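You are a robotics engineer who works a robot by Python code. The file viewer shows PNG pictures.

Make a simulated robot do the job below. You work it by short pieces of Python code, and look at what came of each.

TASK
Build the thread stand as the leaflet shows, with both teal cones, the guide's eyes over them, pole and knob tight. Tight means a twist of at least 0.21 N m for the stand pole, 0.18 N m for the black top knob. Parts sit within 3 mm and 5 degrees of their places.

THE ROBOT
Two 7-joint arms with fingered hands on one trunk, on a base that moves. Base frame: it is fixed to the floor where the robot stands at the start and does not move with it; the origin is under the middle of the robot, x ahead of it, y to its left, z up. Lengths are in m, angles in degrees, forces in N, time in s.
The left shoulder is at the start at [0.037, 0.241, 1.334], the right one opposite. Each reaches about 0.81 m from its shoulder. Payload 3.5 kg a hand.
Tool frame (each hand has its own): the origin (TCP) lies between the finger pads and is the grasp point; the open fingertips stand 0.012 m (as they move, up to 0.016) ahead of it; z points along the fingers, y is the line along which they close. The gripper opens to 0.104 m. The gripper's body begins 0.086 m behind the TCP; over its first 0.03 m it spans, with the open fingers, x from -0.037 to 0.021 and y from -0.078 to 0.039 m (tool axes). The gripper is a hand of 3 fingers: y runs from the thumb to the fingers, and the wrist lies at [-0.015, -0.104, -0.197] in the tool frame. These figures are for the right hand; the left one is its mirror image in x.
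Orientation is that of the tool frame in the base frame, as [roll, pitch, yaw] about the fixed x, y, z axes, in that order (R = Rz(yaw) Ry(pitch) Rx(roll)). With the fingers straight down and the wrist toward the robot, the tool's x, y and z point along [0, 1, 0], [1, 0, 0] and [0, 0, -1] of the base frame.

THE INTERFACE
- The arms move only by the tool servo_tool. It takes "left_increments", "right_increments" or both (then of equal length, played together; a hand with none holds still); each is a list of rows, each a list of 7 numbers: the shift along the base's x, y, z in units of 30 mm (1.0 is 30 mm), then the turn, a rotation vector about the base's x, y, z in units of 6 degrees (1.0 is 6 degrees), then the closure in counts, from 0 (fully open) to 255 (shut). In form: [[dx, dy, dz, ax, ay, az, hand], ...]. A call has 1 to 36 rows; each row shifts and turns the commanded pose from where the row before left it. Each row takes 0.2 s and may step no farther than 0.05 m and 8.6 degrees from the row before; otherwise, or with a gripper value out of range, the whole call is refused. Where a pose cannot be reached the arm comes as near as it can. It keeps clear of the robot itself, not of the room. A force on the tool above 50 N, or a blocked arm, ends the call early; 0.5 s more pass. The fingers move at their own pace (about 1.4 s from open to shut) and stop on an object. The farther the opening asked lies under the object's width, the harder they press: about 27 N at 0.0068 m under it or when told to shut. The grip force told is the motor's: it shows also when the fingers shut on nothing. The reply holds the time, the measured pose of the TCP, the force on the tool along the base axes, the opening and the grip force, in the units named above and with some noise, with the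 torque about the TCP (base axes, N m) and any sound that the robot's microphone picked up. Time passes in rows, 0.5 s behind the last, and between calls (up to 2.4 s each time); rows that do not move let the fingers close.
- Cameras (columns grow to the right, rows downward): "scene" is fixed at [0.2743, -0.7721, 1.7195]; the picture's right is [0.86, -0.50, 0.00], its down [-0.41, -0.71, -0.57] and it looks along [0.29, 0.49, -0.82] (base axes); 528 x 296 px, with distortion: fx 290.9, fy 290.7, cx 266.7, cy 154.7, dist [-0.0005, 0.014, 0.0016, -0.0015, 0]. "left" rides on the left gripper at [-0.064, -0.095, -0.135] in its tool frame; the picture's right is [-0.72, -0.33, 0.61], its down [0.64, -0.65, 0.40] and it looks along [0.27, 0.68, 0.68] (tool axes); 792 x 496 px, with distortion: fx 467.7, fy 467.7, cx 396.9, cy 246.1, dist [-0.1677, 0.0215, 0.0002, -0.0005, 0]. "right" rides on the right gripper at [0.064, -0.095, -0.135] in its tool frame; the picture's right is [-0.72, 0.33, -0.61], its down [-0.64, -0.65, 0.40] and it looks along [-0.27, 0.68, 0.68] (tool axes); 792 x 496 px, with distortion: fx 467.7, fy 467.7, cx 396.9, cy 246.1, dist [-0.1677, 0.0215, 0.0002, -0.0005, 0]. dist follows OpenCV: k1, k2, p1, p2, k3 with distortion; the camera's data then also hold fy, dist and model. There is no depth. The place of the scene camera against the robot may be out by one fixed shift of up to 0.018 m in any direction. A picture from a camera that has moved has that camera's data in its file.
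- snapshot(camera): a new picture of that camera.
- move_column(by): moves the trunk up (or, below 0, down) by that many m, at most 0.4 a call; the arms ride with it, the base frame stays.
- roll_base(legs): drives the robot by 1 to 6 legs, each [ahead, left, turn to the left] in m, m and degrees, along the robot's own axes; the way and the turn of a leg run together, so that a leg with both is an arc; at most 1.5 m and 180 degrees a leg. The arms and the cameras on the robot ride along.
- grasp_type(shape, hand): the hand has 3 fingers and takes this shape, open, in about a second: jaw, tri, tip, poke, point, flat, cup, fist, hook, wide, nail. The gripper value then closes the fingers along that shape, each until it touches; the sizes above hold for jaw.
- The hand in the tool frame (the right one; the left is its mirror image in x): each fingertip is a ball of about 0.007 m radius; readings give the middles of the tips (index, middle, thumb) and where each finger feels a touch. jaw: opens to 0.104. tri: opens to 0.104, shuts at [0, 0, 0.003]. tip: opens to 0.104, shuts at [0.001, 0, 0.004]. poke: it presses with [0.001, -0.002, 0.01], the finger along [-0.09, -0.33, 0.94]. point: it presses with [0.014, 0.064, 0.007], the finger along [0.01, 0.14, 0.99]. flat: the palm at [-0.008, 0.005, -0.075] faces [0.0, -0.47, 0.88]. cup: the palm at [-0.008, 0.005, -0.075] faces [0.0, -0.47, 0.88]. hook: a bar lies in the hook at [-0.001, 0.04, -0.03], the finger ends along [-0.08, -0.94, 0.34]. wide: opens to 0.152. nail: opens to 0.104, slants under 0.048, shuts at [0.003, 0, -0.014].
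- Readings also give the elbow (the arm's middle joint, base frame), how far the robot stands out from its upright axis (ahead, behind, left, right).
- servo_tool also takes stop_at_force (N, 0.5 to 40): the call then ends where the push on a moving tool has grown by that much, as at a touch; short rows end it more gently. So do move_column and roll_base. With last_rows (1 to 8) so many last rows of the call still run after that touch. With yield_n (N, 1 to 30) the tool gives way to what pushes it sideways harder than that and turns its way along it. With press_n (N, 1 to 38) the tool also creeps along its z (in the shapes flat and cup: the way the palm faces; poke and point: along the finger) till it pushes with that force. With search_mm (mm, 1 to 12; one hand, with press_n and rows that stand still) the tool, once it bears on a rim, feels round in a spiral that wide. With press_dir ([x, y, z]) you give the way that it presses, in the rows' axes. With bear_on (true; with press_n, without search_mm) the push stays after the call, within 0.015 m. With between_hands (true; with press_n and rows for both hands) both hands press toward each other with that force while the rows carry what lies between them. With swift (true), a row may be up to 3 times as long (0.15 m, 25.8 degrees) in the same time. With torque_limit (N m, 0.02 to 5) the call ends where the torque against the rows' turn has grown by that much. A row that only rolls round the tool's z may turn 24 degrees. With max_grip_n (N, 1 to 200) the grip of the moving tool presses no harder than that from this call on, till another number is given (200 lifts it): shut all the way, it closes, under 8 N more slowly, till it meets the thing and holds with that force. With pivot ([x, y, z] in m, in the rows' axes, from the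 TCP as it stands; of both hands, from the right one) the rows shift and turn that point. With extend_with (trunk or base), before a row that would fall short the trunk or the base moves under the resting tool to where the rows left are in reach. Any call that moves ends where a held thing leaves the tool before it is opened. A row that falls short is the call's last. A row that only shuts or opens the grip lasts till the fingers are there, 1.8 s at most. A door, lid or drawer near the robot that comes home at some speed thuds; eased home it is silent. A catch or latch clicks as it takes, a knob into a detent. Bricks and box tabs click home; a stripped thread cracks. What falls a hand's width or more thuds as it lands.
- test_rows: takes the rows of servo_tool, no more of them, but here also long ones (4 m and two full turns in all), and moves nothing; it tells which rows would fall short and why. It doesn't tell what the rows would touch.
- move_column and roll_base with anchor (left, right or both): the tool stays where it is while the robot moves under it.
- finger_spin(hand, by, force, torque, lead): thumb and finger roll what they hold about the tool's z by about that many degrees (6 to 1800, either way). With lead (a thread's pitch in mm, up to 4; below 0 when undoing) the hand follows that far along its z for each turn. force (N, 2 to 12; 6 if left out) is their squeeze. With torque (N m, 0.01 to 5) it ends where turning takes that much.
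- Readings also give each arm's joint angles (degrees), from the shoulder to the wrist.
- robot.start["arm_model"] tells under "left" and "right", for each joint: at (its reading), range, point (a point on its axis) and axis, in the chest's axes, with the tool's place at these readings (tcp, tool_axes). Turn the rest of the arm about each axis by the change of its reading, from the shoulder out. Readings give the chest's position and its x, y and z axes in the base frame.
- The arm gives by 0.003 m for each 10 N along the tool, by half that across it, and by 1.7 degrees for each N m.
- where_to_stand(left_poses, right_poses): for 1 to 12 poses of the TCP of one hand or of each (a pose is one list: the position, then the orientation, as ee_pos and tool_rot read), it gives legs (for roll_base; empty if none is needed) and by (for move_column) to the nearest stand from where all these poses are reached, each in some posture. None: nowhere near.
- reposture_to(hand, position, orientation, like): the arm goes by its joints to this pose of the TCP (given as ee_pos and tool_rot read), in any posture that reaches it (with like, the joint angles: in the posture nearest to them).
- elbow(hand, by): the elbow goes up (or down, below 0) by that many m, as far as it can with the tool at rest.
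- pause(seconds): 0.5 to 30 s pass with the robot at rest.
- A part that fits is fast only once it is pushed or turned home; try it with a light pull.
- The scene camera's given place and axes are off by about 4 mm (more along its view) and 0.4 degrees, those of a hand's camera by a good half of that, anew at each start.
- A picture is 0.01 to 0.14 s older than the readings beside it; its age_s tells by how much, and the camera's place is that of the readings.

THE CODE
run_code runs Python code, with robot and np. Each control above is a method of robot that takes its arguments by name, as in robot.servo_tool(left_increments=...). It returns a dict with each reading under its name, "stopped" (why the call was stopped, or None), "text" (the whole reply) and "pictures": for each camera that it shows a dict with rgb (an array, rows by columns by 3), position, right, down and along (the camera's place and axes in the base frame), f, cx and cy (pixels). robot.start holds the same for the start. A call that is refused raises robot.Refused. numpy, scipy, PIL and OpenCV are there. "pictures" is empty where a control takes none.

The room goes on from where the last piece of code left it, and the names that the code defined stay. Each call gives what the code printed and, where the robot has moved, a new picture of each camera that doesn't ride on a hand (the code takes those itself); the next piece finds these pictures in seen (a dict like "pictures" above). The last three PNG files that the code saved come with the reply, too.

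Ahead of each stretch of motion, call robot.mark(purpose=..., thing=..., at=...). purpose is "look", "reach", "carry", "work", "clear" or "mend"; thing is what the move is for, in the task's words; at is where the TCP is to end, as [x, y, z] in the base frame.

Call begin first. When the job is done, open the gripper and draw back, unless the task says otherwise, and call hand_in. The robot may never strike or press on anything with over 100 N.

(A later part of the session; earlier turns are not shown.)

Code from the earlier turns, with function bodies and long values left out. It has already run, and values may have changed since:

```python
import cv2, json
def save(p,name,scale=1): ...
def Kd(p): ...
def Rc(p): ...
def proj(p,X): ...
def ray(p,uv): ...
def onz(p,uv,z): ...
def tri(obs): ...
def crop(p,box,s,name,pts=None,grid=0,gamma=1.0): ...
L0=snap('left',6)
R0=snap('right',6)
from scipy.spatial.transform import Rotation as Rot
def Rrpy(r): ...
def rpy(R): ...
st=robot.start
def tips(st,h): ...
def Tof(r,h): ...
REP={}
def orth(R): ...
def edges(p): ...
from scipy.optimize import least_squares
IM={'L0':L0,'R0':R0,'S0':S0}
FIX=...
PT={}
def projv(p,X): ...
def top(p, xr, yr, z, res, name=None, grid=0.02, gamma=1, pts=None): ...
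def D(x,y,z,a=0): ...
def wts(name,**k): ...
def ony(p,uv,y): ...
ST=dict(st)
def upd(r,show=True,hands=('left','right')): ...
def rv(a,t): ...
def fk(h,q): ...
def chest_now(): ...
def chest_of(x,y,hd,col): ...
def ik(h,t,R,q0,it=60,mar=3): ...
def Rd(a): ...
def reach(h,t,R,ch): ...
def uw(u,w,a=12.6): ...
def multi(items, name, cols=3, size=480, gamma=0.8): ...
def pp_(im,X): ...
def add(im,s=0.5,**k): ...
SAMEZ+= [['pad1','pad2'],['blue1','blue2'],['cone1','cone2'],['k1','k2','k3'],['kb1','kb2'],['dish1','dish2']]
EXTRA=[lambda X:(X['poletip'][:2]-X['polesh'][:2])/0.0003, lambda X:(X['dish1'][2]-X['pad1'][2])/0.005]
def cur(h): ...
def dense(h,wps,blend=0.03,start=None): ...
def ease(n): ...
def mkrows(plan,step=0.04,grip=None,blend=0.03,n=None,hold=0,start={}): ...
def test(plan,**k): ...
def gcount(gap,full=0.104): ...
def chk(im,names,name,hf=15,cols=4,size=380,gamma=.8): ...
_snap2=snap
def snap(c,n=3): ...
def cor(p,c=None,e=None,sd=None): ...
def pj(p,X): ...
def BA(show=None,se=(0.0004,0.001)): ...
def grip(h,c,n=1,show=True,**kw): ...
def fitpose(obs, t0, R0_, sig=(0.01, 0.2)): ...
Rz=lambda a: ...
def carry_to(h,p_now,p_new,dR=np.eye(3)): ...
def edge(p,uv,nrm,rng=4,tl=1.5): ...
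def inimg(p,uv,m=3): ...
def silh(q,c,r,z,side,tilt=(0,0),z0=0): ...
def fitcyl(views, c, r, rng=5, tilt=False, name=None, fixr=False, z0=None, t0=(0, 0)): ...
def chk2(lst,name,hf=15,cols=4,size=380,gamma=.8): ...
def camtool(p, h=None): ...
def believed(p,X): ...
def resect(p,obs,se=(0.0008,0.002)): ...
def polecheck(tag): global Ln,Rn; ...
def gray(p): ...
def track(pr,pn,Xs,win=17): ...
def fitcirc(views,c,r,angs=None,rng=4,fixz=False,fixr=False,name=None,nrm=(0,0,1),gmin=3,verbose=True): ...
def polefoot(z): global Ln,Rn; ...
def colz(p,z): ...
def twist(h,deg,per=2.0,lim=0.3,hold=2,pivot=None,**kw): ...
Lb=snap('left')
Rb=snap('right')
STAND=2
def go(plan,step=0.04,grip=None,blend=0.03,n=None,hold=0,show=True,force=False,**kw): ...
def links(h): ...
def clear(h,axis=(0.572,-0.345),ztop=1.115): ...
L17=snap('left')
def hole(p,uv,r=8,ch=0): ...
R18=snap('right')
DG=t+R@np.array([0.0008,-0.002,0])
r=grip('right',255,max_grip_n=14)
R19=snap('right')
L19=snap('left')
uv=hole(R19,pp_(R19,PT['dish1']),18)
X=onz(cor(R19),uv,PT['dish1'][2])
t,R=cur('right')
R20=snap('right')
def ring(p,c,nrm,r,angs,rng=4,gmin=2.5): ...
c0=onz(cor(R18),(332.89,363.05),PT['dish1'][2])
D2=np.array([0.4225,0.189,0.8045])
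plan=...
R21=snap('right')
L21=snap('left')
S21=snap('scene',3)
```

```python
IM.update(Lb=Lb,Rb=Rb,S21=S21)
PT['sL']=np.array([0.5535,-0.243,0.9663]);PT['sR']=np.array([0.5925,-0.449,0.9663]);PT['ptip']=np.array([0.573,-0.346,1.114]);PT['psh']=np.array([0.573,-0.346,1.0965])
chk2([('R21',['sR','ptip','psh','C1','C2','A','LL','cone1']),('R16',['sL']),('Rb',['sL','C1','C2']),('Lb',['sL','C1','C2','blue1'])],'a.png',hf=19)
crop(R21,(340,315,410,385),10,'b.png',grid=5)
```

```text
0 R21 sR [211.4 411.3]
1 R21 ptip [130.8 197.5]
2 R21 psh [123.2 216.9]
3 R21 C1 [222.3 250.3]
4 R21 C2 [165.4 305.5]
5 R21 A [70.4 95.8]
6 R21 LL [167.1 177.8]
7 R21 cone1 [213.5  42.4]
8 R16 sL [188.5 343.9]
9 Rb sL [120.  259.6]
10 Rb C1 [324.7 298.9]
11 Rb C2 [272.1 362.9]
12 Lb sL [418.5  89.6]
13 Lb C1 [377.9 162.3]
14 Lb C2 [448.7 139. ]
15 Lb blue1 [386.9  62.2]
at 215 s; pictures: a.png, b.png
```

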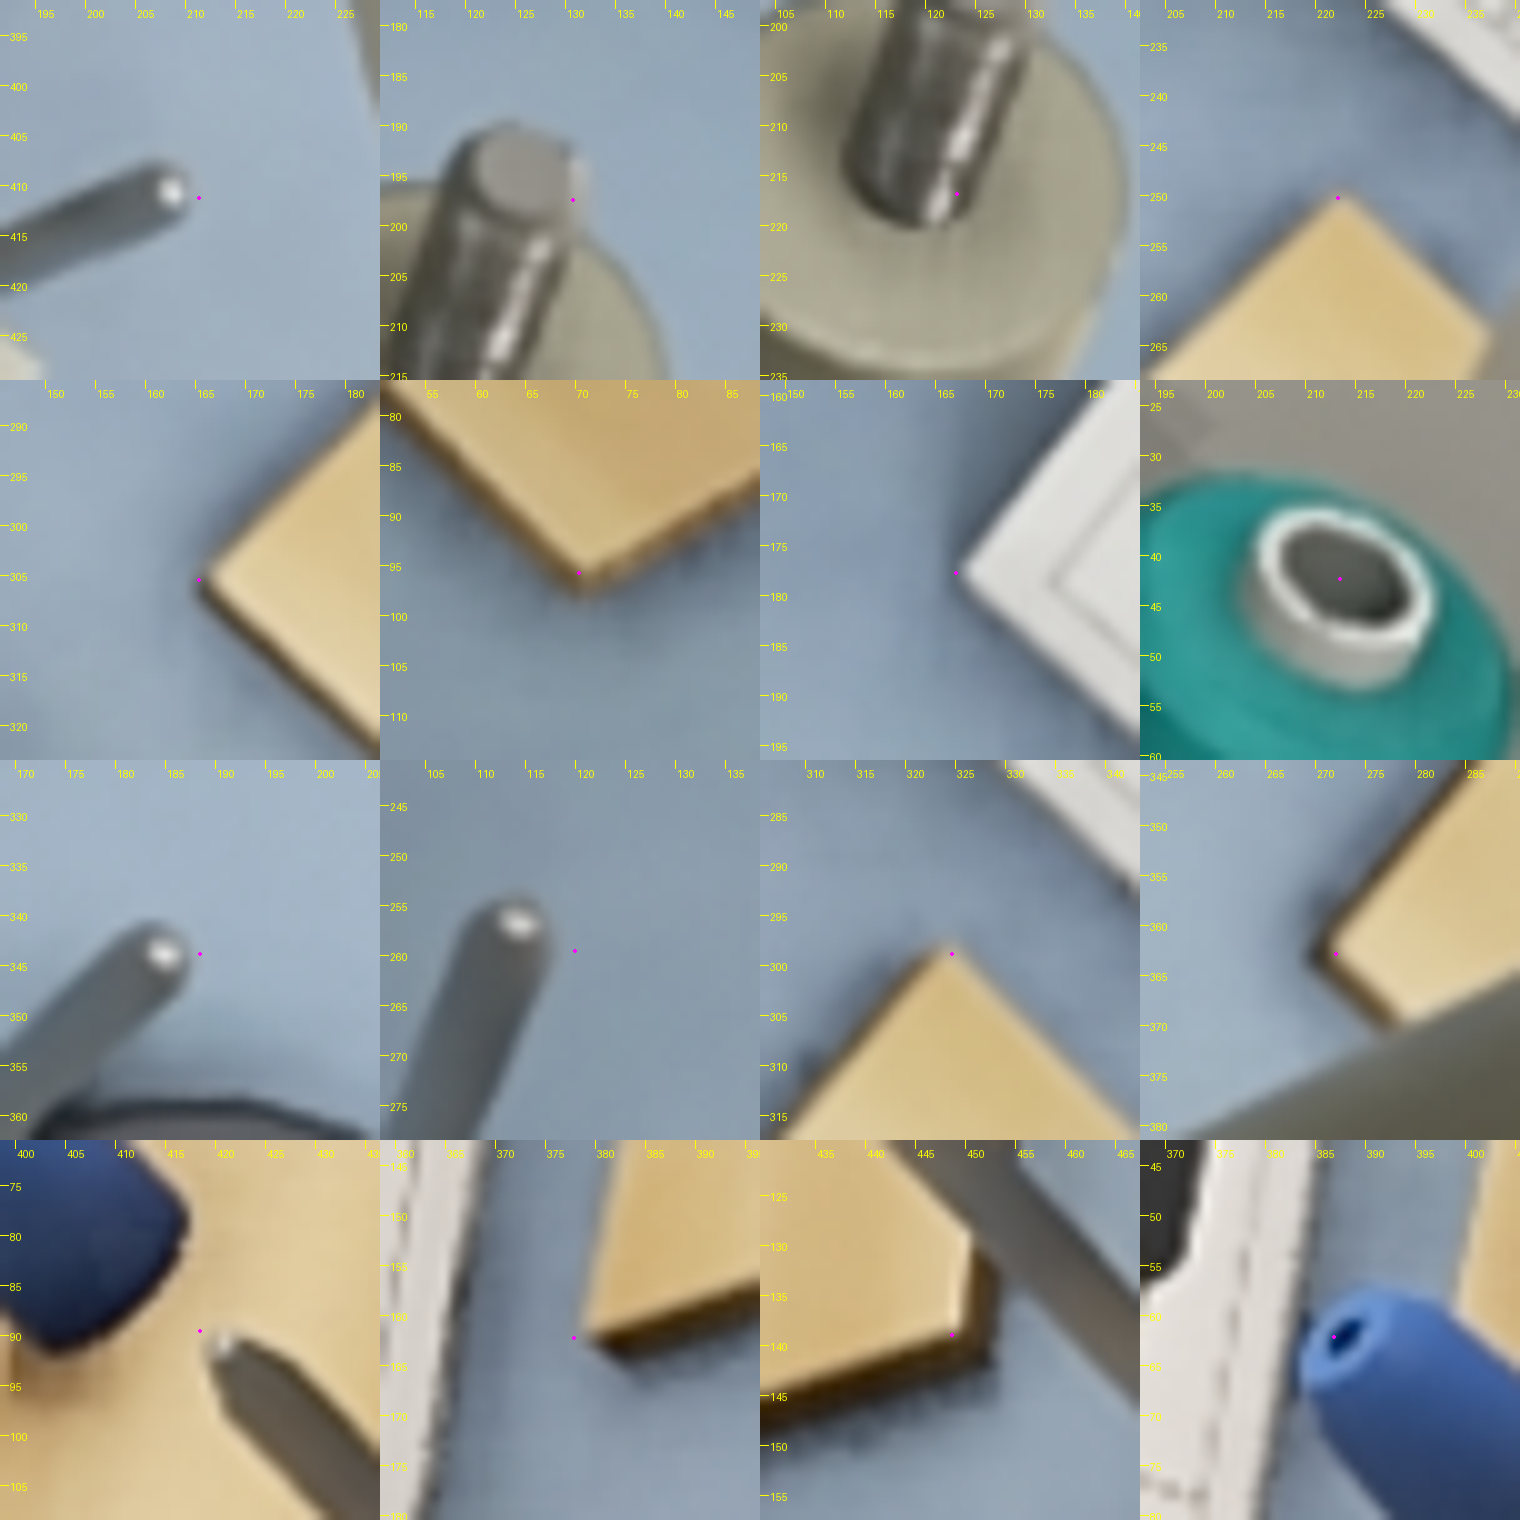

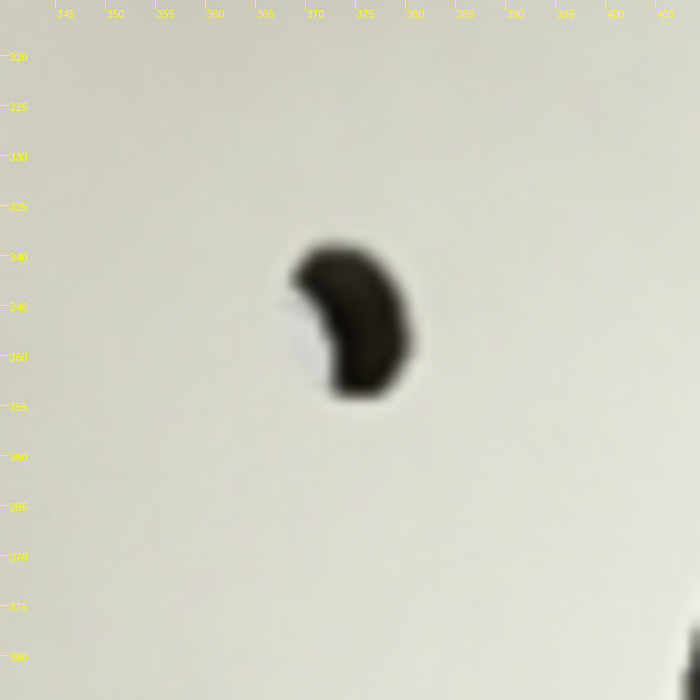

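```python
add('R21',sR=(208.3,410.5),ptip=(125.8,194.5),psh=(118.4,213.9),C1=(222.5,249.8),C2=(165.8,305.3),A=(70.7,95.6),LL=(167.3,177.6),cone1=(213.8,42.2))
add('R16',sL=(184.8,343.5)); add('Rb',sL=(114.2,256.6),C1=(324.2,298.2),C2=(271,362.5)); add('Lb',sL=(420.7,90.7),C1=(378.6,162),C2=(449.7,138.6),blue1=(387.9,61.7))
SAMEZ[-1]=['spL','spR','sL','sR']
EXTRA.append(lambda X:np.r_[(X['ptip'][:2]-X['psh'][:2])/0.0003,(X['psh'][:2]-(X['sL'][:2]+X['sR'][:2])/2)/0.0012,(X['ptip'][2]-X['psh'][2]-0.0175)/0.0005])
BA(show=['sL','sR','ptip','psh','spL','spR'],se=(0.0008,0.002))
print(np.linalg.norm(PT['sL']-PT['sR']),np.linalg.norm(PT['spL']-PT['spR']))
def discpose(p,h,huv,c0,rings,name=None,fixn=False):
    # works in the tool frame. rings: (radius,height above hole,angles in tool frame). returns hole centre, normal (pointing up = -z tool)
    t,R=p['tcp'][h]; q=camtool(p); q=dict(q); q['position']=R.T@(q['position']-t); q['R']=q['R']@R
    x=np.r_[c0,0,0]
    def pt(x,r,hh,a):
        M=Rot.from_rotvec([x[3],x[4],0]).as_matrix(); return x[:3]+M@np.array([r*np.cos(a),r*np.sin(a),-hh])
    for it,rg in enumerate((6,3,2)):
        E=[]
        for r,hh,an in rings:
            for a in np.radians(an):
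                uv=pj(q,pt(x,r,hh,a)); tn=pj(q,pt(x,r,hh,a+.01))-uv; tn/=np.linalg.norm(tn); n_=np.array([-tn[1],tn[0]])
                if not inimg(p,uv): continue
                e,g=edge(p,uv,n_,min(rg,discpose.rng),tl=1.5)
                if g>2: E.append((r,hh,a,n_,e))
        def res(y): return np.r_[[(pj(q,pt(y,r,hh,a))-e)@n_ for r,hh,a,n_,e in E],(pj(q,y[:3])-huv)*3 if huv is not None else [],y[3:]/(1e-4 if fixn else .1)]
        s=least_squares(res,x,x_scale=.001,loss='soft_l1',f_scale=.4); x=s.x
    print('disc hole(tool)',x[:3],'tilt',np.degrees(x[3:]),'n',len(E),'med %.2f'%np.median(np.abs(s.fun[:len(E)])),'hole res',s.fun[len(E):-2]/3)
    if name:
        e=np.array([k[4] for k in E]); crop(p,(180,170,620,496),3,name,pts=np.r_[e,[pj(q,x[:3])]])
    return x
discpose.rng=3
RINGS=lambda s:[(0.0545,0.0072,s(np.arange(-60,75,5))),(0.0575,0.0072,s(np.arange(30,75,5)))]
sR_=lambda a:a; sL_=lambda a:180-a
x=discpose(R18,'right',np.array((332.89,363.05)),[0,-0.0022,0.032],RINGS(sR_))
x=discpose(R21,'right',np.array((374.3,346.4)),[-0.002,-0.001,0.002],RINGS(sR_),'a.png')
```

```text
left [-2.4296 -2.2261 -3.1698] [ 0.212  -0.1943 -0.0362]
right [-0.0709  0.1198  2.071 ] [-0.0335 -0.3551  0.0702]
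scene [11.2356  2.3323 -5.6775] [ 0.1894 -0.3889 -0.097 ]
stands {0: (array([-0.2, -0.5]), np.float64(-0.04)), 1: (array([-0.7, -0.9]), np.float64(0.06))}
{'R0': ([0.0, -0.5, -0.2], [-0.02, 0.0, -0.1]), 'R1': ([-0.0, 0.2, -0.3], [0.02, -0.07, 0.05]), 'R10': ([0.6, -0.4, 0.1], [-0.04, -0.04, -0.03]), 'R12': ([-0.2, 0.1, 0.3], [0.0, -0.08, 0.06]), 'R14': ([0.2, 0.2, -0.4], [-0.03, -0.05, 0.0]), 'R16': ([-0.1, 0.3, 0.4], [0.04, 0.0, -0.02]), 'R17': ([-0.3, 0.1, -0.2], [-0.01, 0.05, -0.02]), 'R21': ([-0.1, -0.0, -0.0], [-0.01, 0.02, -0.0]), 'R3': ([-0.1, 0.4, -0.0], [0.02, 0.02, 0.05]), 'R6': ([-0.2, 0.3, 0.0], [0.02, 0.05, -0.01]), 'R9': ([-0.4, 0.1, 0.1], [-0.01, 0.04, 0.04]), 'Rb': ([0.1, -0.5, -0.2], [-0.05, -0.02, 0.01])}
psh [ 0.5715 -0.3443  1.0973] sd [1.3 1.1 2.5] [('R21', [0.0, 0.1])]
ptip [ 0.5715 -0.3443  1.1147] sd [1.3 1.1 2.5] [('R21', [-0.0, -0.1])]
sL [ 0.552  -0.2415  0.9666] sd [0.9 0.8 1. ] [('R16', [-0.0, -0.2]), ('Rb', [0.0, 0.1]), ('Lb', [0.0, -0.0])]
sR [ 0.591  -0.4473  0.9665] sd [1.1 0.9 1.1] [('R21', [-0.0, -0.0])]
spL [ 0.5533 -0.2412  0.9663] sd [0.9 0.9 1. ] [('L9', [0.0, 0.0]), ('L10', [-0.2, -0.0]), ('R12', [-0.1, 0.1]), ('L12', [-0.1, -0.0])]
spR [ 0.599  -0.4464  0.9666] sd [1.2 0.9 1.1] [('R9', [0.1, 0.0]), ('L9', [0.0, 0.1])]
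cost 55.740088402588604 308
0.20945530947458274 0.21015474787515614
disc hole(tool) [ 0.0002 -0.0026  0.0312] tilt [-0.0251 -0.1128] n 36 med 0.09 hole res [-0.016   0.0205]
disc hole(tool) [-0.0002 -0.0015  0.0034] tilt [0.7484 5.6125] n 36 med 0.32 hole res [-0.0016  0.0037]
at 215 s; pictures: a.png
```

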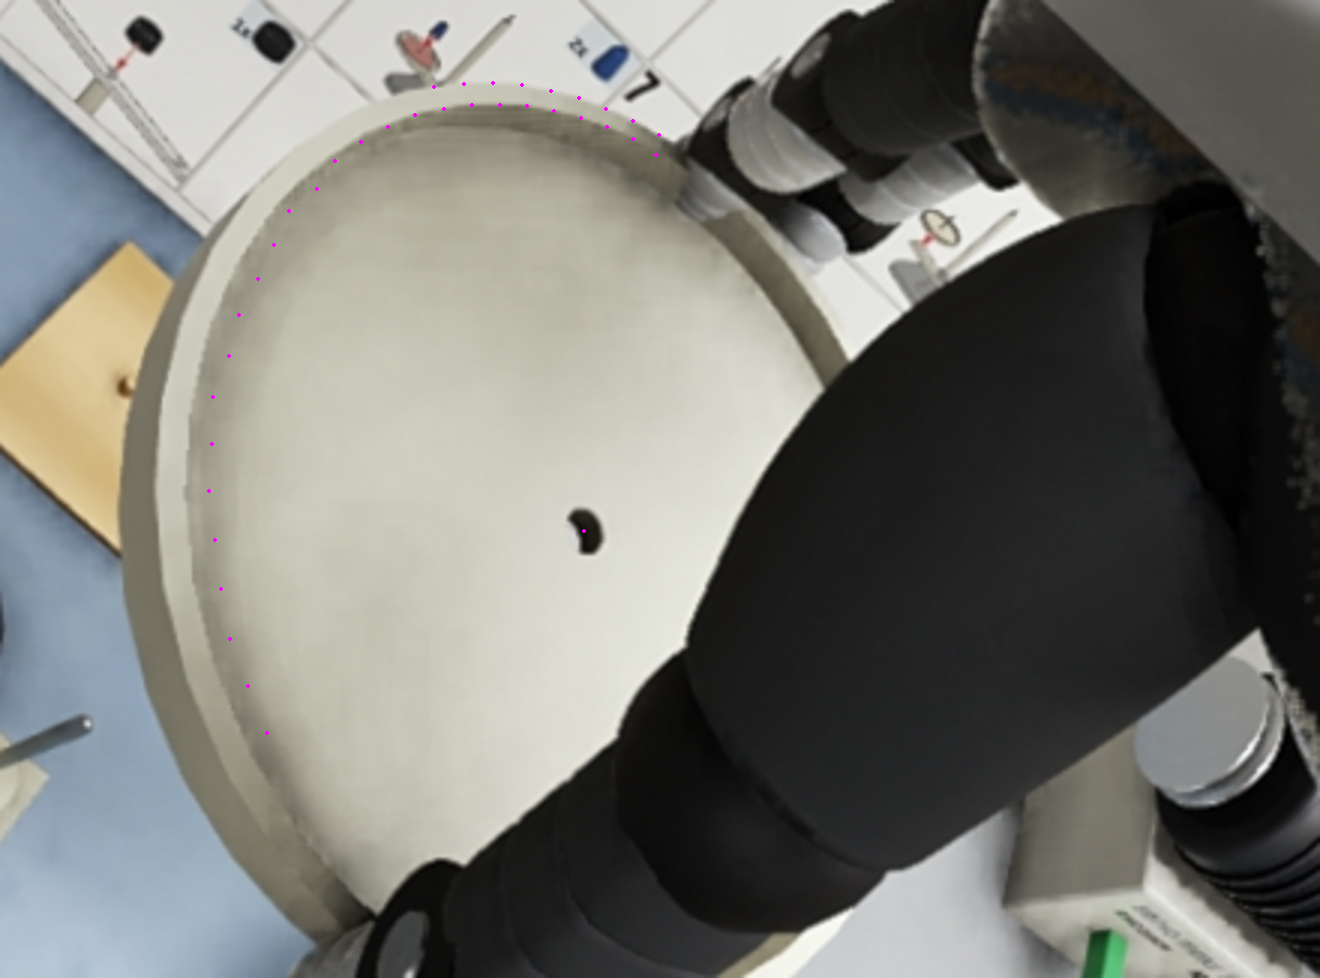

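```python
c0=onz(cor(R18),(332.89,363.05),PT['dish1'][2])
q=cor(R18); E=ring(R18,c0+[0,0,-.0032],(0,0,1),.0565,np.arange(160,230,6),4)
rb=[np.linalg.norm(onz(q,e[3],c0[2]-.0032)[:2]-c0[:2]) for e in E]; print(np.round(rb,4))
RB=float(np.median(rb))
RINGS=lambda s:[(RB,-0.0032,s(np.arange(-65,-5,5))),(0.0575,0.0072,s(np.arange(20,75,5))),(0.0545,0.0072,s(np.arange(35,75,5))),(0.0545,0.0072,s(np.arange(115,140,5)))]
discpose.rng=6
x=discpose(R18,'right',np.array((332.89,363.05)),[0,-0.0022,0.032],RINGS(sR_))
discpose.rng=4
x=discpose(R19,'right',np.array((376.03,351.35)),[-0.003,-0.003,0.0025],RINGS(sR_))
xd=discpose(R21,'right',np.array((374.3,346.4)),[-0.001,-0.002,0.0025],RINGS(sR_),'a.png')
```

```text
[0.0577 0.0578 0.0576 0.0577 0.0578 0.0577 0.0577 0.0577 0.0577 0.0577 0.0552 0.0554]
disc hole(tool) [ 0.0002 -0.0025  0.0314] tilt [0.1431 0.2239] n 36 med 0.11 hole res [ 0.1019 -0.0846]
disc hole(tool) [-0.0024 -0.0042  0.0007] tilt [0.361  0.3426] n 32 med 0.11 hole res [ 0.0283 -0.0242]
disc hole(tool) [ 0.0004 -0.0024  0.0021] tilt [-0.0535  2.6055] n 32 med 0.14 hole res [-0.0098  0.0314]
at 215 s; pictures: a.png
```

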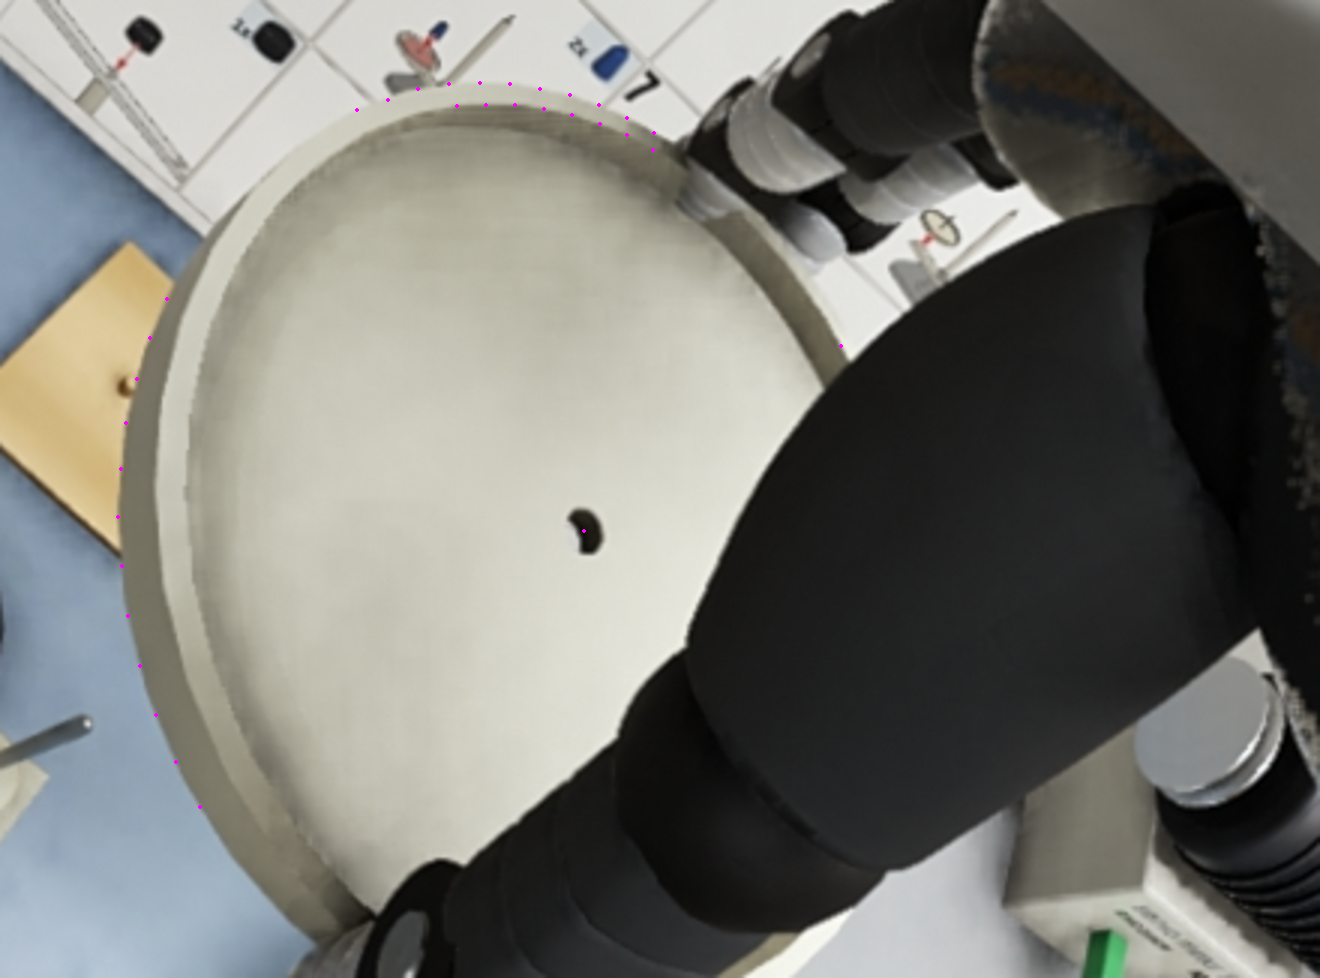

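```python
L21['e']=np.zeros(6)
uv=hole(L21,pp_(L21,PT['dish2']),16); X=onz(cor(L21),uv,PT['dish2'][2]); t,R=cur('left'); print(X,R.T@(X-t))
DG=X-R@np.array([0.001,-0.002,0]); DG[2]=0.8055
def holepose(xd,yaw,target):
    Rt=Rd(yaw)@Rot.from_rotvec([xd[3],xd[4],0]).as_matrix().T
    return np.array(target)-Rt@xd[:3],Rt
sRb=believed(R21,PT['sR']); print(sRb)
w=holepose(xd,15,sRb+[0,0,0.0105])
go({'right':[(w[0]+[0,0,0.1],w[1]),w],'left':[(DG,Rd(-20))]},step=0.03,hold=2)
R22=snap('right'); IM['R22']=R22
crop(R22,(0,0,792,496),1.8,'a.png',grid=50,pts=pp_('R22',[PT[n] for n in('sL','sR','C1','C2','LL','blue1','blue2','knob','A')]))
```

```text
[0.4217 0.1891 0.8034] [-0.0004  0.0002  0.0308]
[ 0.5912 -0.4472  0.9666]
t 216.6 stopped None
  ! right_touch: [[0.006, 0.0543, -0.005], [-0.0094, 0.0559, 0.004], [0.0016, -0.0576, -0.0048]]
  right [0.5943, -0.4463, 0.9798] [179.9, 2.7, 105.0] F [-0.6, -0.7, -1.1] [0.19, 0.13, -0.58] T [0.01, 0.03, -0.02] gap 0.1098 14.2 q [89.2, 77.5, -95.5, 129.0, 52.3, -55.8, 48.3] el [0.3086, -0.6804, 1.2218]
  left [0.4252, 0.1876, 0.8065] [-180.0, 0.0, 70.0] F [-0.2, -0.6, 0.9] [-0.11, 0.11, 0.26] T [-0.02, 0.03, 0.02] gap 0.1314 0.0 q [85.1, 88.6, -140.3, 128.0, -13.7, -27.2, 84.9] el [0.2185, 0.3843, 1.2109]
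at 217 s; pictures: scene, a.png
```

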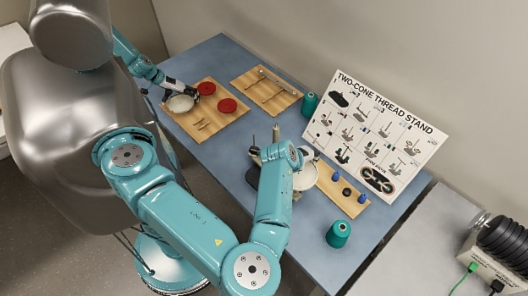

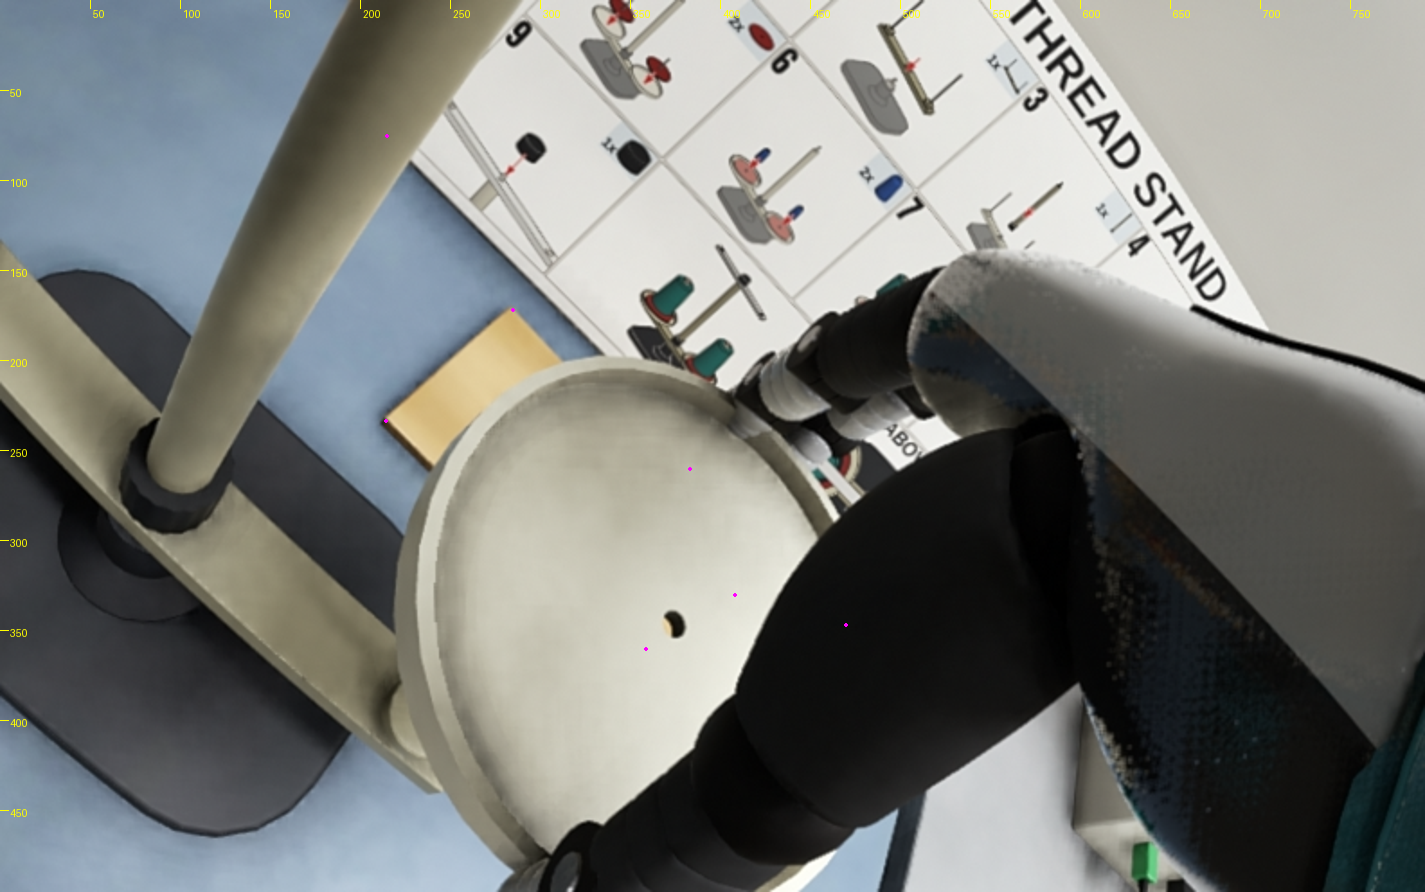

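```python
def toworld(p,h,xt):
    t,R=p['tcp'][h]; X=t+R@np.array(xt); b=camtool(p); a=cor(p); return a['position']+a['R'].T@(b['R']@(X-b['position']))
def corner(p,uv,w=5):
    c=np.array([[uv]],np.float32); cv2.cornerSubPix(gray(p),c,(w,w),(-1,-1),(3,40,.01)); return c[0,0]
chk2([('R22',['C1','C2'])],'a.png',hf=10)
def resect2(p,obs,zs,se=(0.0008,0.002),axis=None,r=0.0091):
    axis=PT['psh'][:2] if axis is None else axis
    q=cor(p,e=np.zeros(6)); E=[]
    for z in zs:
        for sd in(-1,1):
            X,ax=silh(q,axis,r,z,sd); uv=pj(q,X); d=pj(q,X+0.002*ax)-uv; d/=np.linalg.norm(d); n_=np.array([-d[1],d[0]])
            if inimg(p,uv):
                e,g=edge(p,uv,n_,5)
                if g>4: E.append((X,n_,e))
    w=0.5*np.sqrt(max(len(E),1)/4)
    def res(e):
        q=cor(p,e=e); return np.concatenate([(pj(q,np.array(PT[n] if isinstance(n,str) else n))-uv)/0.5 for n,uv in obs]+[[(pj(q,X)-u)@n_/w for X,n_,u in E],e[:3]/se[0],e[3:]/se[1]])
    s=least_squares(res,np.zeros(6),x_scale=.001,loss='soft_l1'); p['e']=s.x
    print('resect',np.round(s.x[:3]*1000,1),np.round(np.degrees(s.x[3:]),2),np.round(s.fun[:2*len(obs)]*.5,1),'pole',len(E),np.round(np.median(np.abs(s.fun[2*len(obs):-6]))*w,2) if E else '')
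xd=discpose(R22,'right',np.array((373.9,346.5)),xd[:3],RINGS(sR_))
R22['e']=np.zeros(6); print('raw',toworld(R22,'right',xd[:3]),PT['sR'])
resect2(R22,[('C1',(284.3,171)),('C2',(214,233.5))],np.arange(.88,1.03,.01))
print('registered',toworld(R22,'right',xd[:3]),PT['sR'])
crop(R22,(355,328,393,366),12,'b.png',grid=5)
```

```text
0 R22 C1 [284.2 171.5]
1 R22 C2 [214.1 233.4]
disc hole(tool) [-0.0012  0.0032  0.0093] tilt [-7.9161 -4.8538] n 31 med 0.61 hole res [ 0.018  -0.0441]
raw [ 0.5979 -0.4471  0.9705] [ 0.591  -0.4473  0.9665]
resect [ 0.6  0.1 -0.4] [-0.    0.04 -0.02] [-0.1  0.3 -0.1 -0.1] pole 32 0.53
registered [ 0.5984 -0.447   0.97  ] [ 0.591  -0.4473  0.9665]
at 217 s; pictures: a.png, b.png
```

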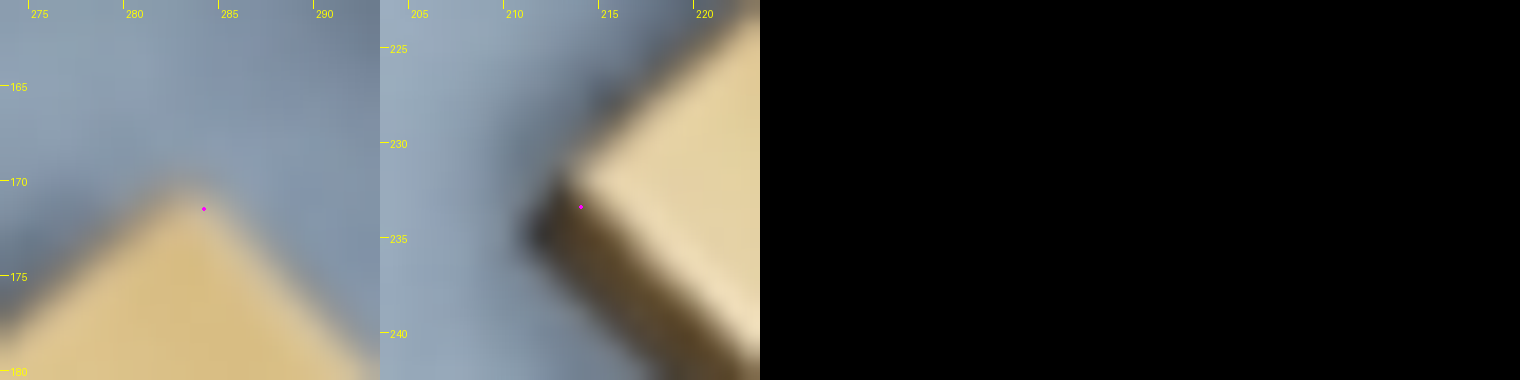

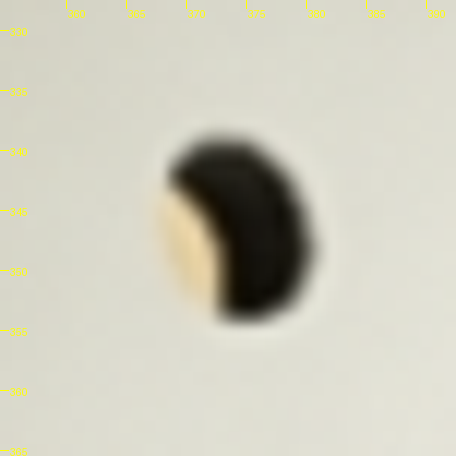

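```python
def discpose(p,h,huv,x0,rings,name=None,fixn=False,rng=(4,2.5,2)):
    t,R=p['tcp'][h]; q=camtool(p); q=dict(q); q['position']=R.T@(q['position']-t); q['R']=q['R']@R
    x=np.r_[x0,0,0][:5]
    def pt(x,r,hh,a):
        M=Rot.from_rotvec([x[3],x[4],0]).as_matrix(); return x[:3]+M@np.array([r*np.cos(a),r*np.sin(a),-hh])
    for rg in rng:
        E=[]
        for r,hh,an in rings:
            for a in np.radians(an):
                uv=pj(q,pt(x,r,hh,a)); tn=pj(q,pt(x,r,hh,a+.01))-uv; tn/=np.linalg.norm(tn); n_=np.array([-tn[1],tn[0]])
                if not inimg(p,uv): continue
                e,g=edge(p,uv,n_,rg,tl=1.5)
                if g>2: E.append((r,hh,a,n_,e))
        def res(y): return np.r_[[(pj(q,pt(y,r,hh,a))-e)@n_ for r,hh,a,n_,e in E],(pj(q,y[:3])-huv)*3 if huv is not None else [],y[3:]/(1e-4 if fixn else .1)]
        s=least_squares(res,x,x_scale=.001,loss='soft_l1',f_scale=.4); x=s.x
    print('disc hole(tool)',x[:3],'tilt',np.degrees(x[3:]),'n',len(E),'med %.2f'%np.median(np.abs(s.fun[:len(E)])),'hole res',s.fun[len(E):-2]/3)
    if name:
        e=np.array([k[4] for k in E]); crop(p,(180,170,620,496),3,name,pts=np.r_[e,[pj(q,x[:3])]])
    return x
xd=discpose(R22,'right',np.array((374.1,346.4)),np.r_[0.0004,-0.0024,0.0021,0,np.radians(2.6)],RINGS(sR_),rng=(2.5,2))
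R22['e']=np.zeros(6); print('raw',toworld(R22,'right',xd[:3]),PT['sR'])
resect2(R22,[('C1',(283.2,170)),('C2',(213.3,231.8))],np.arange(.88,1.03,.01))
print('registered',toworld(R22,'right',xd[:3]),PT['sR'])
```

```text
disc hole(tool) [ 0.0016 -0.0007  0.0033] tilt [-0.1689  2.0629] n 32 med 0.13 hole res [-0.0083 -0.0118]
raw [ 0.5932 -0.4451  0.9765] [ 0.591  -0.4473  0.9665]
resect [-0.   0.2 -0.1] [-0.08  0.02 -0.21] [0.3 0.2 0.2 0.5] pole 32 0.48
registered [ 0.593  -0.4455  0.9764] [ 0.591  -0.4473  0.9665]
at 217 s; pictures: none, as the robot has not moved
```

```python
for k,p in list(IM.items())+[('R18',R18),('R19',R19),('R20',R20)]:
    if 'tcp' in p and p['cam']!='scene':
        h=p['cam']; t,R=p['tcp'][h]; o=R.T@(p['position']-t); Rr=Rc(p)@R
        Rt=Rc(p).T@REP[h][1]; ti=p['position']-Rt@REP[h][0]
        print(k,np.round((o-REP[h][0])*1000,1),np.round(np.degrees(Rot.from_matrix(Rr@REP[h][1].T).as_rotvec()),2),'tcp implied-read',np.round((ti-t)*1000,1),'e',np.round(p.get('e',np.zeros(6))[:3]*1000,1))
```

```text
L4 [-1.7  0.5  1.4] [-0.02  0.03 -0.12] tcp implied-read [ 0.7 -1.6 -1.3] e [-0.  -0.5 -0.2]
L5 [-1.5  1.1  2.4] [-0.01 -0.02 -0.08] tcp implied-read [ 1.2 -1.4 -2.4] e [0. 0. 0.]
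L6 [-0.2 -0.5  1. ] [ 0.12 -0.06 -0.13] tcp implied-read [-0.7 -0.2 -1.2] e [ 0.3 -1.  -0. ]
R6 [-0.1 -0.1 -2.7] [ 0.15 -0.12  0.05] tcp implied-read [ 0.1 -0.7  2.8] e [-0.2  0.3  0. ]
L7 [-0.8 -0.7  0.8] [-0.01  0.02 -0.  ] tcp implied-read [-0.4 -0.9 -0.8] e [0. 0. 0.]
R7 [-0.5 -0.  -2.9] [0.12 0.03 0.07] tcp implied-read [ 0.1 -0.7  2.7] e [0. 0. 0.]
L8 [-2.1  0.1  1.7] [-0.05  0.09 -0.04] tcp implied-read [ 0.7 -1.9 -1.5] e [0. 0. 0.]
R8 [ 0.1 -0.  -2.7] [ 0.2  -0.16 -0.03] tcp implied-read [ 0.1 -0.7  2.8] e [0. 0. 0.]
L9 [-2.4 -0.6 -0.4] [-0.09  0.21  0.17] tcp implied-read [ 0.2 -2.1  0.8] e [-0.1  0.4 -2. ]
R9 [ 0.6  0.2 -0.2] [ 0.25 -0.15  0.01] tcp implied-read [-0.1 -0.3  0.3] e [-0.4  0.1  0.1]
L10 [-2.2  0.6  2.1] [-0.09  0.    0.04] tcp implied-read [-1.1 -2.2 -2. ] e [0.2 0.2 0.4]
R10 [ 1.2 -1.  -1.2] [ 0.09 -0.09  0.09] tcp implied-read [-1.3  0.2  1.3] e [ 0.6 -0.4  0.1]
L11 [-2.5  0.7  2.1] [ 0.    0.07 -0.09] tcp implied-read [-1.  -2.2 -1.9] e [0. 0. 0.]
R11 [ 0.5 -0.6 -1.3] [ 0.06 -0.17  0.17] tcp implied-read [-0.5 -0.2  1.6] e [ 0.   0.6 -0.3]
L12 [-2.5  0.7  2.2] [-0.    0.07 -0.1 ] tcp implied-read [-1.  -2.2 -2. ] e [0.1 0.2 0. ]
R12 [-0.8 -0.6 -0.5] [ 0.23 -0.07  0.17] tcp implied-read [-0.4 -1.7  0.5] e [-0.2  0.1  0.3]
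R14 [ 1.6  0.2 -1.7] [ 0.15 -0.06 -0.11] tcp implied-read [-1.   0.7  1.7] e [ 0.2  0.2 -0.4]
L14 [-2.1  2.2  0.6] [ 0.02  0.09 -0.14] tcp implied-read [ 0.3 -2.8 -0.4] e [-0.3  0.2 -0.4]
L16 [-2.4  0.5  0.5] [-0.15 -0.03  0.01] tcp implied-read [-1.2 -2.6 -0.5] e [ 0.5 -0.1  0.1]
R16 [-0.8 -1.3 -0.2] [ 0.13 -0.19  0.14] tcp implied-read [-0.9 -1.9  0.5] e [-0.1  0.3  0.4]
L17 [-1.1  1.2  1.4] [-0.02  0.05  0.06] tcp implied-read [ 0.9 -1.4 -1.3] e [-0.1 -0.   0.2]
R17 [ 0.1 -0.8 -1.3] [ 0.05 -0.2   0.18] tcp implied-read [-0.1 -0.9  1.7] e [-0.3  0.1 -0.2]
R21 [ 1.8 -0.9 -0.7] [ 0.15 -0.22  0.07] tcp implied-read [-1.3  0.7  1. ] e [-0.1 -0.  -0. ]
L21 [-1.4 -0.1  0.5] [-0.03 -0.12 -0.06] tcp implied-read [-0.7 -1.5 -0.7] e [0. 0. 0.]
Lb [-2.2  0.2  0.5] [ 0.   -0.04 -0.23] tcp implied-read [-1.4 -1.7 -0.5] e [0.2 0.1 0. ]
Rb [ 1.7 -0.6 -0.9] [ 0.15 -0.2   0.05] tcp implied-read [-1.   0.7  1.2] e [ 0.1 -0.5 -0.2]
R22 [ 2.7  0.8 -0.3] [0.17 0.01 0.17] tcp implied-read [-0.2  2.3  0.1] e [-0.   0.2 -0.1]
R18 [ 1.2 -1.3 -1. ] [ 0.15 -0.08  0.26] tcp implied-read [-1.5 -0.8  1.1] e [0. 0. 0.]
R19 [-0.3 -0.5 -1. ] [ 0.18 -0.11  0.16] tcp implied-read [ 0.2 -1.3  1.1] e [0. 0. 0.]
R20 [-0.6 -2.2 -0.3] [ 0.14 -0.04  0.11] tcp implied-read [-0.9 -2.5  0.3] e [0. 0. 0.]
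at 217 s; pictures: none, as the robot has not moved
```

```python
Mx=np.diag([-1,1,1.])
Rs=[]
for k,p in IM.items():
    if 'tcp' in p and p['cam']!='scene':
        Rr=Rc(p)@p['tcp'][p['cam']][1]; Rs.append(Rr if p['cam']=='right' else Mx@Rr@Mx)
Rm=orth(np.mean(Rs,0)); print(Rm)
MNT={'right':(np.array([.0643,-.095,-.135]),Rm),'left':(np.array([-.0643,-.095,-.135]),Mx@Rm@Mx)}
def implied(p):
    h=p['cam']; R=Rc(p).T@MNT[h][1]; return p['position']-R@MNT[h][0],R
_cache={}
def cur(h):
    if _cache.get(h,(None,))[0]!=ST['t']:
        _cache[h]=(ST['t'],implied(dict(robot.snapshot(camera=h)['pictures'][h],cam=h)))
    return _cache[h][1]
def snap(c,n=3):
    p=_snap2(c,n); p['stand']=STAND
    if c!='scene': p['tcp']={c:implied(p)}; _cache[c]=(ST['t'],p['tcp'][c])
    return p
for p in list(IM.values())+[R18,R19,R20]:
    if p['cam']!='scene': p['tcp']={p['cam']:implied(p)}
def tipsp(p,ft): t,R=p['tcp'][p['cam']]; return t+np.array(ft)@R.T
tl=tipsp(L0,st['left_fingertips']); tr=tipsp(R0,st['right_fingertips'])
FIX[:]=[(tl[0],'L0',(384.3,231.5),2),(tl[1],'L0',(359.8,255.6),2),(tr[0],'R0',(408.8,232.5),2),(tr[1],'R0',(434.3,257.3),2),
     (tl[2],'S0',(180.3,46.3),.7),(tl[0],'S0',(218.3,35.5),.7),(tr[2],'S0',(178,172.8),.7),(tr[1],'S0',(221.2,156.3),.7)]
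add('R22',C1=(283.2,170),C2=(213.3,231.8))
BA(show=['sL','sR','ptip','psh','dish2','pad1','pad2'],se=(0.0005,0.0012))
print([(i,np.round(pj(cor(IM[i],e=np.zeros(6),sd=np.zeros(3)),Y)-uv,1).tolist()) for Y,i,uv,s_ in FIX])
xd=discpose(R22,'right',np.array((374.1,346.4)),np.r_[-0.0005,-0.0016,0.003,0,np.radians(2.3)],RINGS(sR_),rng=(2.5,2))
print('hole',toworld(R22,'right',xd[:3]),PT['sR'],cur('right')[0],cur('left')[0])
```

```text
[[-0.7192  0.3259 -0.6136]
 [-0.6405 -0.6531  0.4039]
 [-0.2692  0.6836  0.6785]]
left [-2.1302 -1.791  -2.9727] [ 0.2538 -0.1488 -0.0242]
right [-0.503  -0.2326  2.5119] [-0.0431 -0.3556  0.1103]
scene [11.3825  1.8416 -4.9122] [ 0.1922 -0.3762 -0.0473]
stands {0: (array([ 0.2, -0.4]), np.float64(-0.04)), 1: (array([-0.4, -0.7]), np.float64(0.07))}
{'R1': ([-0.0, 0.2, -0.1], [0.01, -0.03, 0.04]), 'R10': ([0.4, -0.3, 0.1], [-0.04, -0.04, -0.03]), 'R12': ([-0.2, 0.2, 0.2], [0.0, -0.05, 0.05]), 'R14': ([0.2, 0.1, -0.2], [-0.02, -0.03, -0.01]), 'R16': ([-0.0, 0.4, 0.2], [0.06, -0.01, -0.0]), 'R17': ([-0.3, 0.1, -0.2], [-0.0, 0.05, -0.01]), 'R21': ([-0.1, 0.1, -0.0], [0.02, 0.01, 0.01]), 'R22': ([0.0, -0.5, -0.0], [-0.05, -0.0, -0.04]), 'R3': ([-0.1, 0.3, 0.0], [0.02, 0.02, 0.04]), 'R6': ([-0.1, 0.2, -0.0], [0.01, 0.03, 0.01]), 'R9': ([-0.3, 0.1, -0.0], [-0.0, 0.04, 0.03]), 'Rb': ([-0.0, -0.5, -0.1], [-0.04, -0.0, -0.0])}
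dish2 [0.422  0.1894 0.8031] sd [0.7 0.6 1. ] [('S0', [0.1, 0.3]), ('L17', [-0.0, -0.0]), ('R17', [-0.1, -0.0])]
pad1 [0.5919 0.0757 0.8015] sd [0.7 0.6 1. ] [('L0', [-0.1, -0.3]), ('S0', [0.3, -0.5]), ('L1', [-0.1, -0.0]), ('L2', [-0.0, 0.0]), ('L17', [0.1, -0.1]), ('R17', [-0.2, 0.0])]
pad2 [0.558  0.222  0.8017] sd [0.8 0.6 1.1] [('S0', [-0.1, -0.1]), ('L1', [-0.4, 0.8]), ('L2', [0.3, -0.1]), ('L17', [-0.3, 0.1]), ('R17', [-0.1, 0.2])]
psh [ 0.5718 -0.3435  1.0968] sd [1.1 0.9 2.3] [('R21', [0.0, 0.1])]
ptip [ 0.5718 -0.3436  1.1143] sd [1.2 1.  2.3] [('R21', [-0.0, -0.1])]
sL [ 0.5523 -0.2407  0.9663] sd [0.7 0.6 0.9] [('R16', [-0.1, -0.3]), ('Rb', [0.0, 0.3]), ('Lb', [-0.0, -0.0])]
sR [ 0.5913 -0.4465  0.9662] sd [0.8 0.7 1. ] [('R21', [-0.0, -0.0])]
cost 70.79004506015201 308
[('L0', [0.3, 0.1]), ('L0', [2.4, -0.9]), ('R0', [1.7, 0.6]), ('R0', [1.3, -1.5]), ('S0', [-0.7, 0.2]), ('S0', [-0.6, 0.1]), ('S0', [0.1, -0.6]), ('S0', [-0.4, 0.3])]
disc hole(tool) [-0.0005 -0.0025  0.0027] tilt [-0.0028  2.222 ] n 32 med 0.17 hole res [ 0.0081 -0.0085]
hole [ 0.5933 -0.4451  0.9763] [ 0.5913 -0.4465  0.9662] [ 0.5956 -0.4433  0.979 ] [0.4242 0.1866 0.8034]
at 217 s; pictures: none, as the robot has not moved
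```

```python
t,R=cur('right'); d=np.array([-0.0020,-0.0014,0])
go({'right':[(t+d+[0,0,-0.002],),(t+d+[0,0,-0.022],)]},n=8,blend=0,hold=1,stop_at_force=3)
R23=snap('right'); print(cur('right')[0])
crop(R23,(180,170,620,496),3,'a.png',pts=pp_(R23,PT['sR']))
```

```text
t 218.6 stopped stopped in row 7 (right hand): the force on the tool changed by as much as was asked; the commanded pose now lies on the row's line, as far along as the tool got
  ! right_touch: [[0.0073, 0.0546, -0.0043], [-0.0088, 0.0558, 0.0043], [0.0029, -0.0585, -0.0043]]
  right [0.5925, -0.4459, 0.964] [-180.0, 2.7, 105.1] F [0.4, 2.4, -1.4]  T [0.03, 0.0, 0.0] gap 0.1098 13.9 q [86.9, 77.5, -96.2, 128.3, 49.6, -53.8, 49.2] el [0.3035, -0.6804, 1.221]
[ 0.5927 -0.4456  0.9632]
at 219 s; pictures: scene, a.png
```

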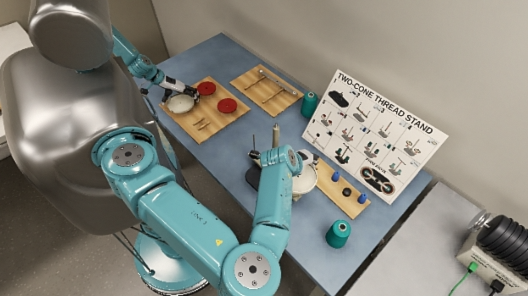

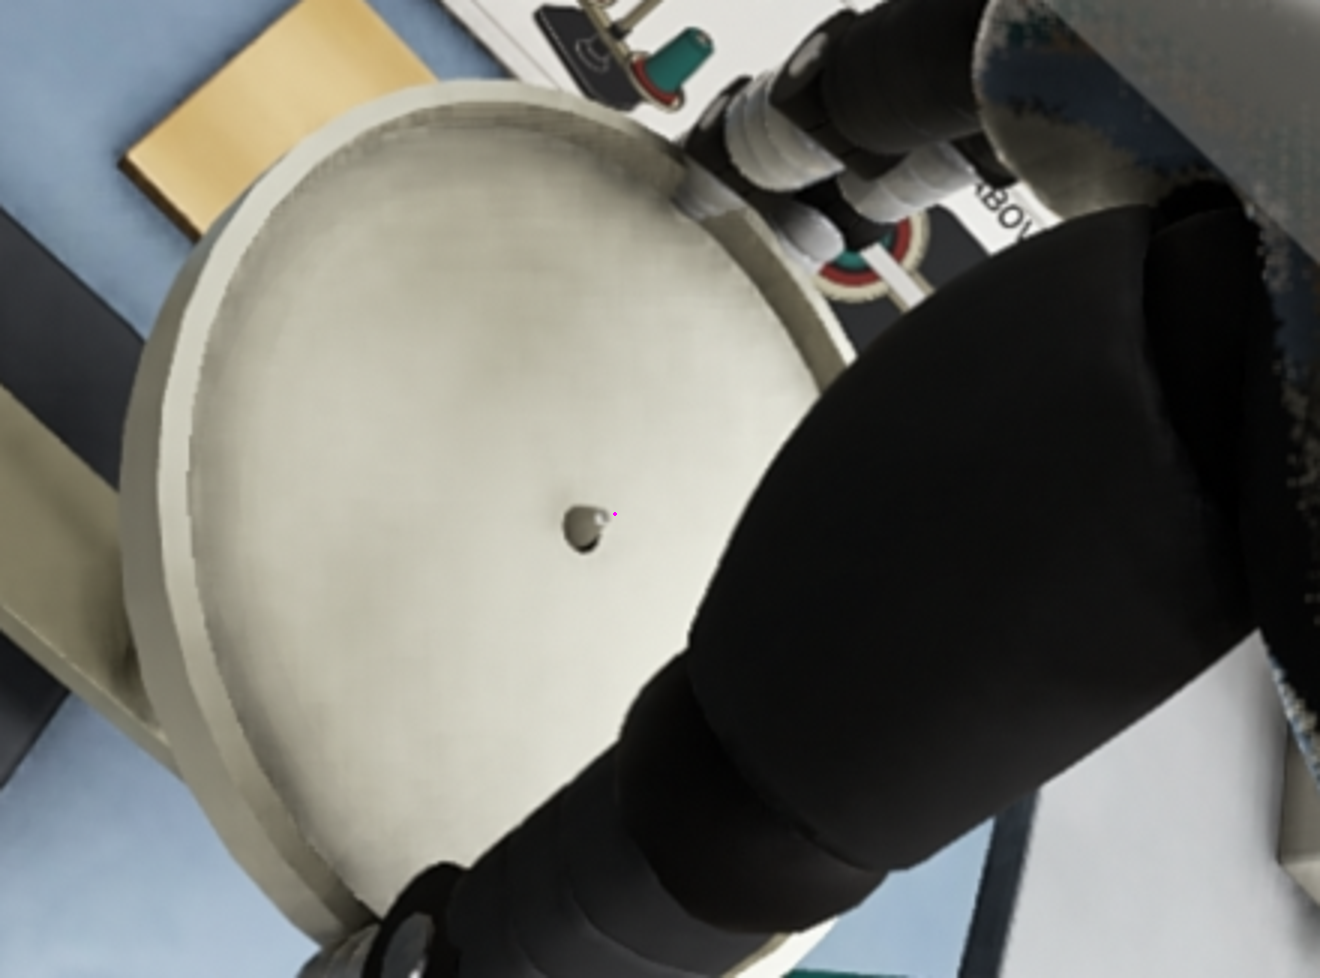

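```python
t,R=cur('right')
go({'right':[(t+[0.0002,0.0009,-0.003],),((t[0]+0.0002,t[1]+0.0009,0.896),)]},step=0.007,blend=0,hold=1,stop_at_force=7)
R24=snap('right'); print(cur('right')[0])
crop(R24,(100,120,620,496),2.6,'a.png',pts=pp_(R24,PT['sR']))
```

```text
t 221.8 stopped None
  ! right_touch: [[0.0066, 0.0543, -0.005], [-0.009, 0.0558, 0.0043], [0.0026, -0.0576, -0.0048]]
  right [0.5935, -0.4462, 0.8992] [-180.0, 2.7, 105.0] F [-0.1, 1.6, 0.1]  T [0.01, -0.04, -0.03] gap 0.11 14.2 q [77.3, 73.8, -98.9, 123.1, 36.5, -47.1, 56.3] el [0.3197, -0.6745, 1.1985]
[ 0.5939 -0.4453  0.898 ]
at 222 s; pictures: scene, a.png
```

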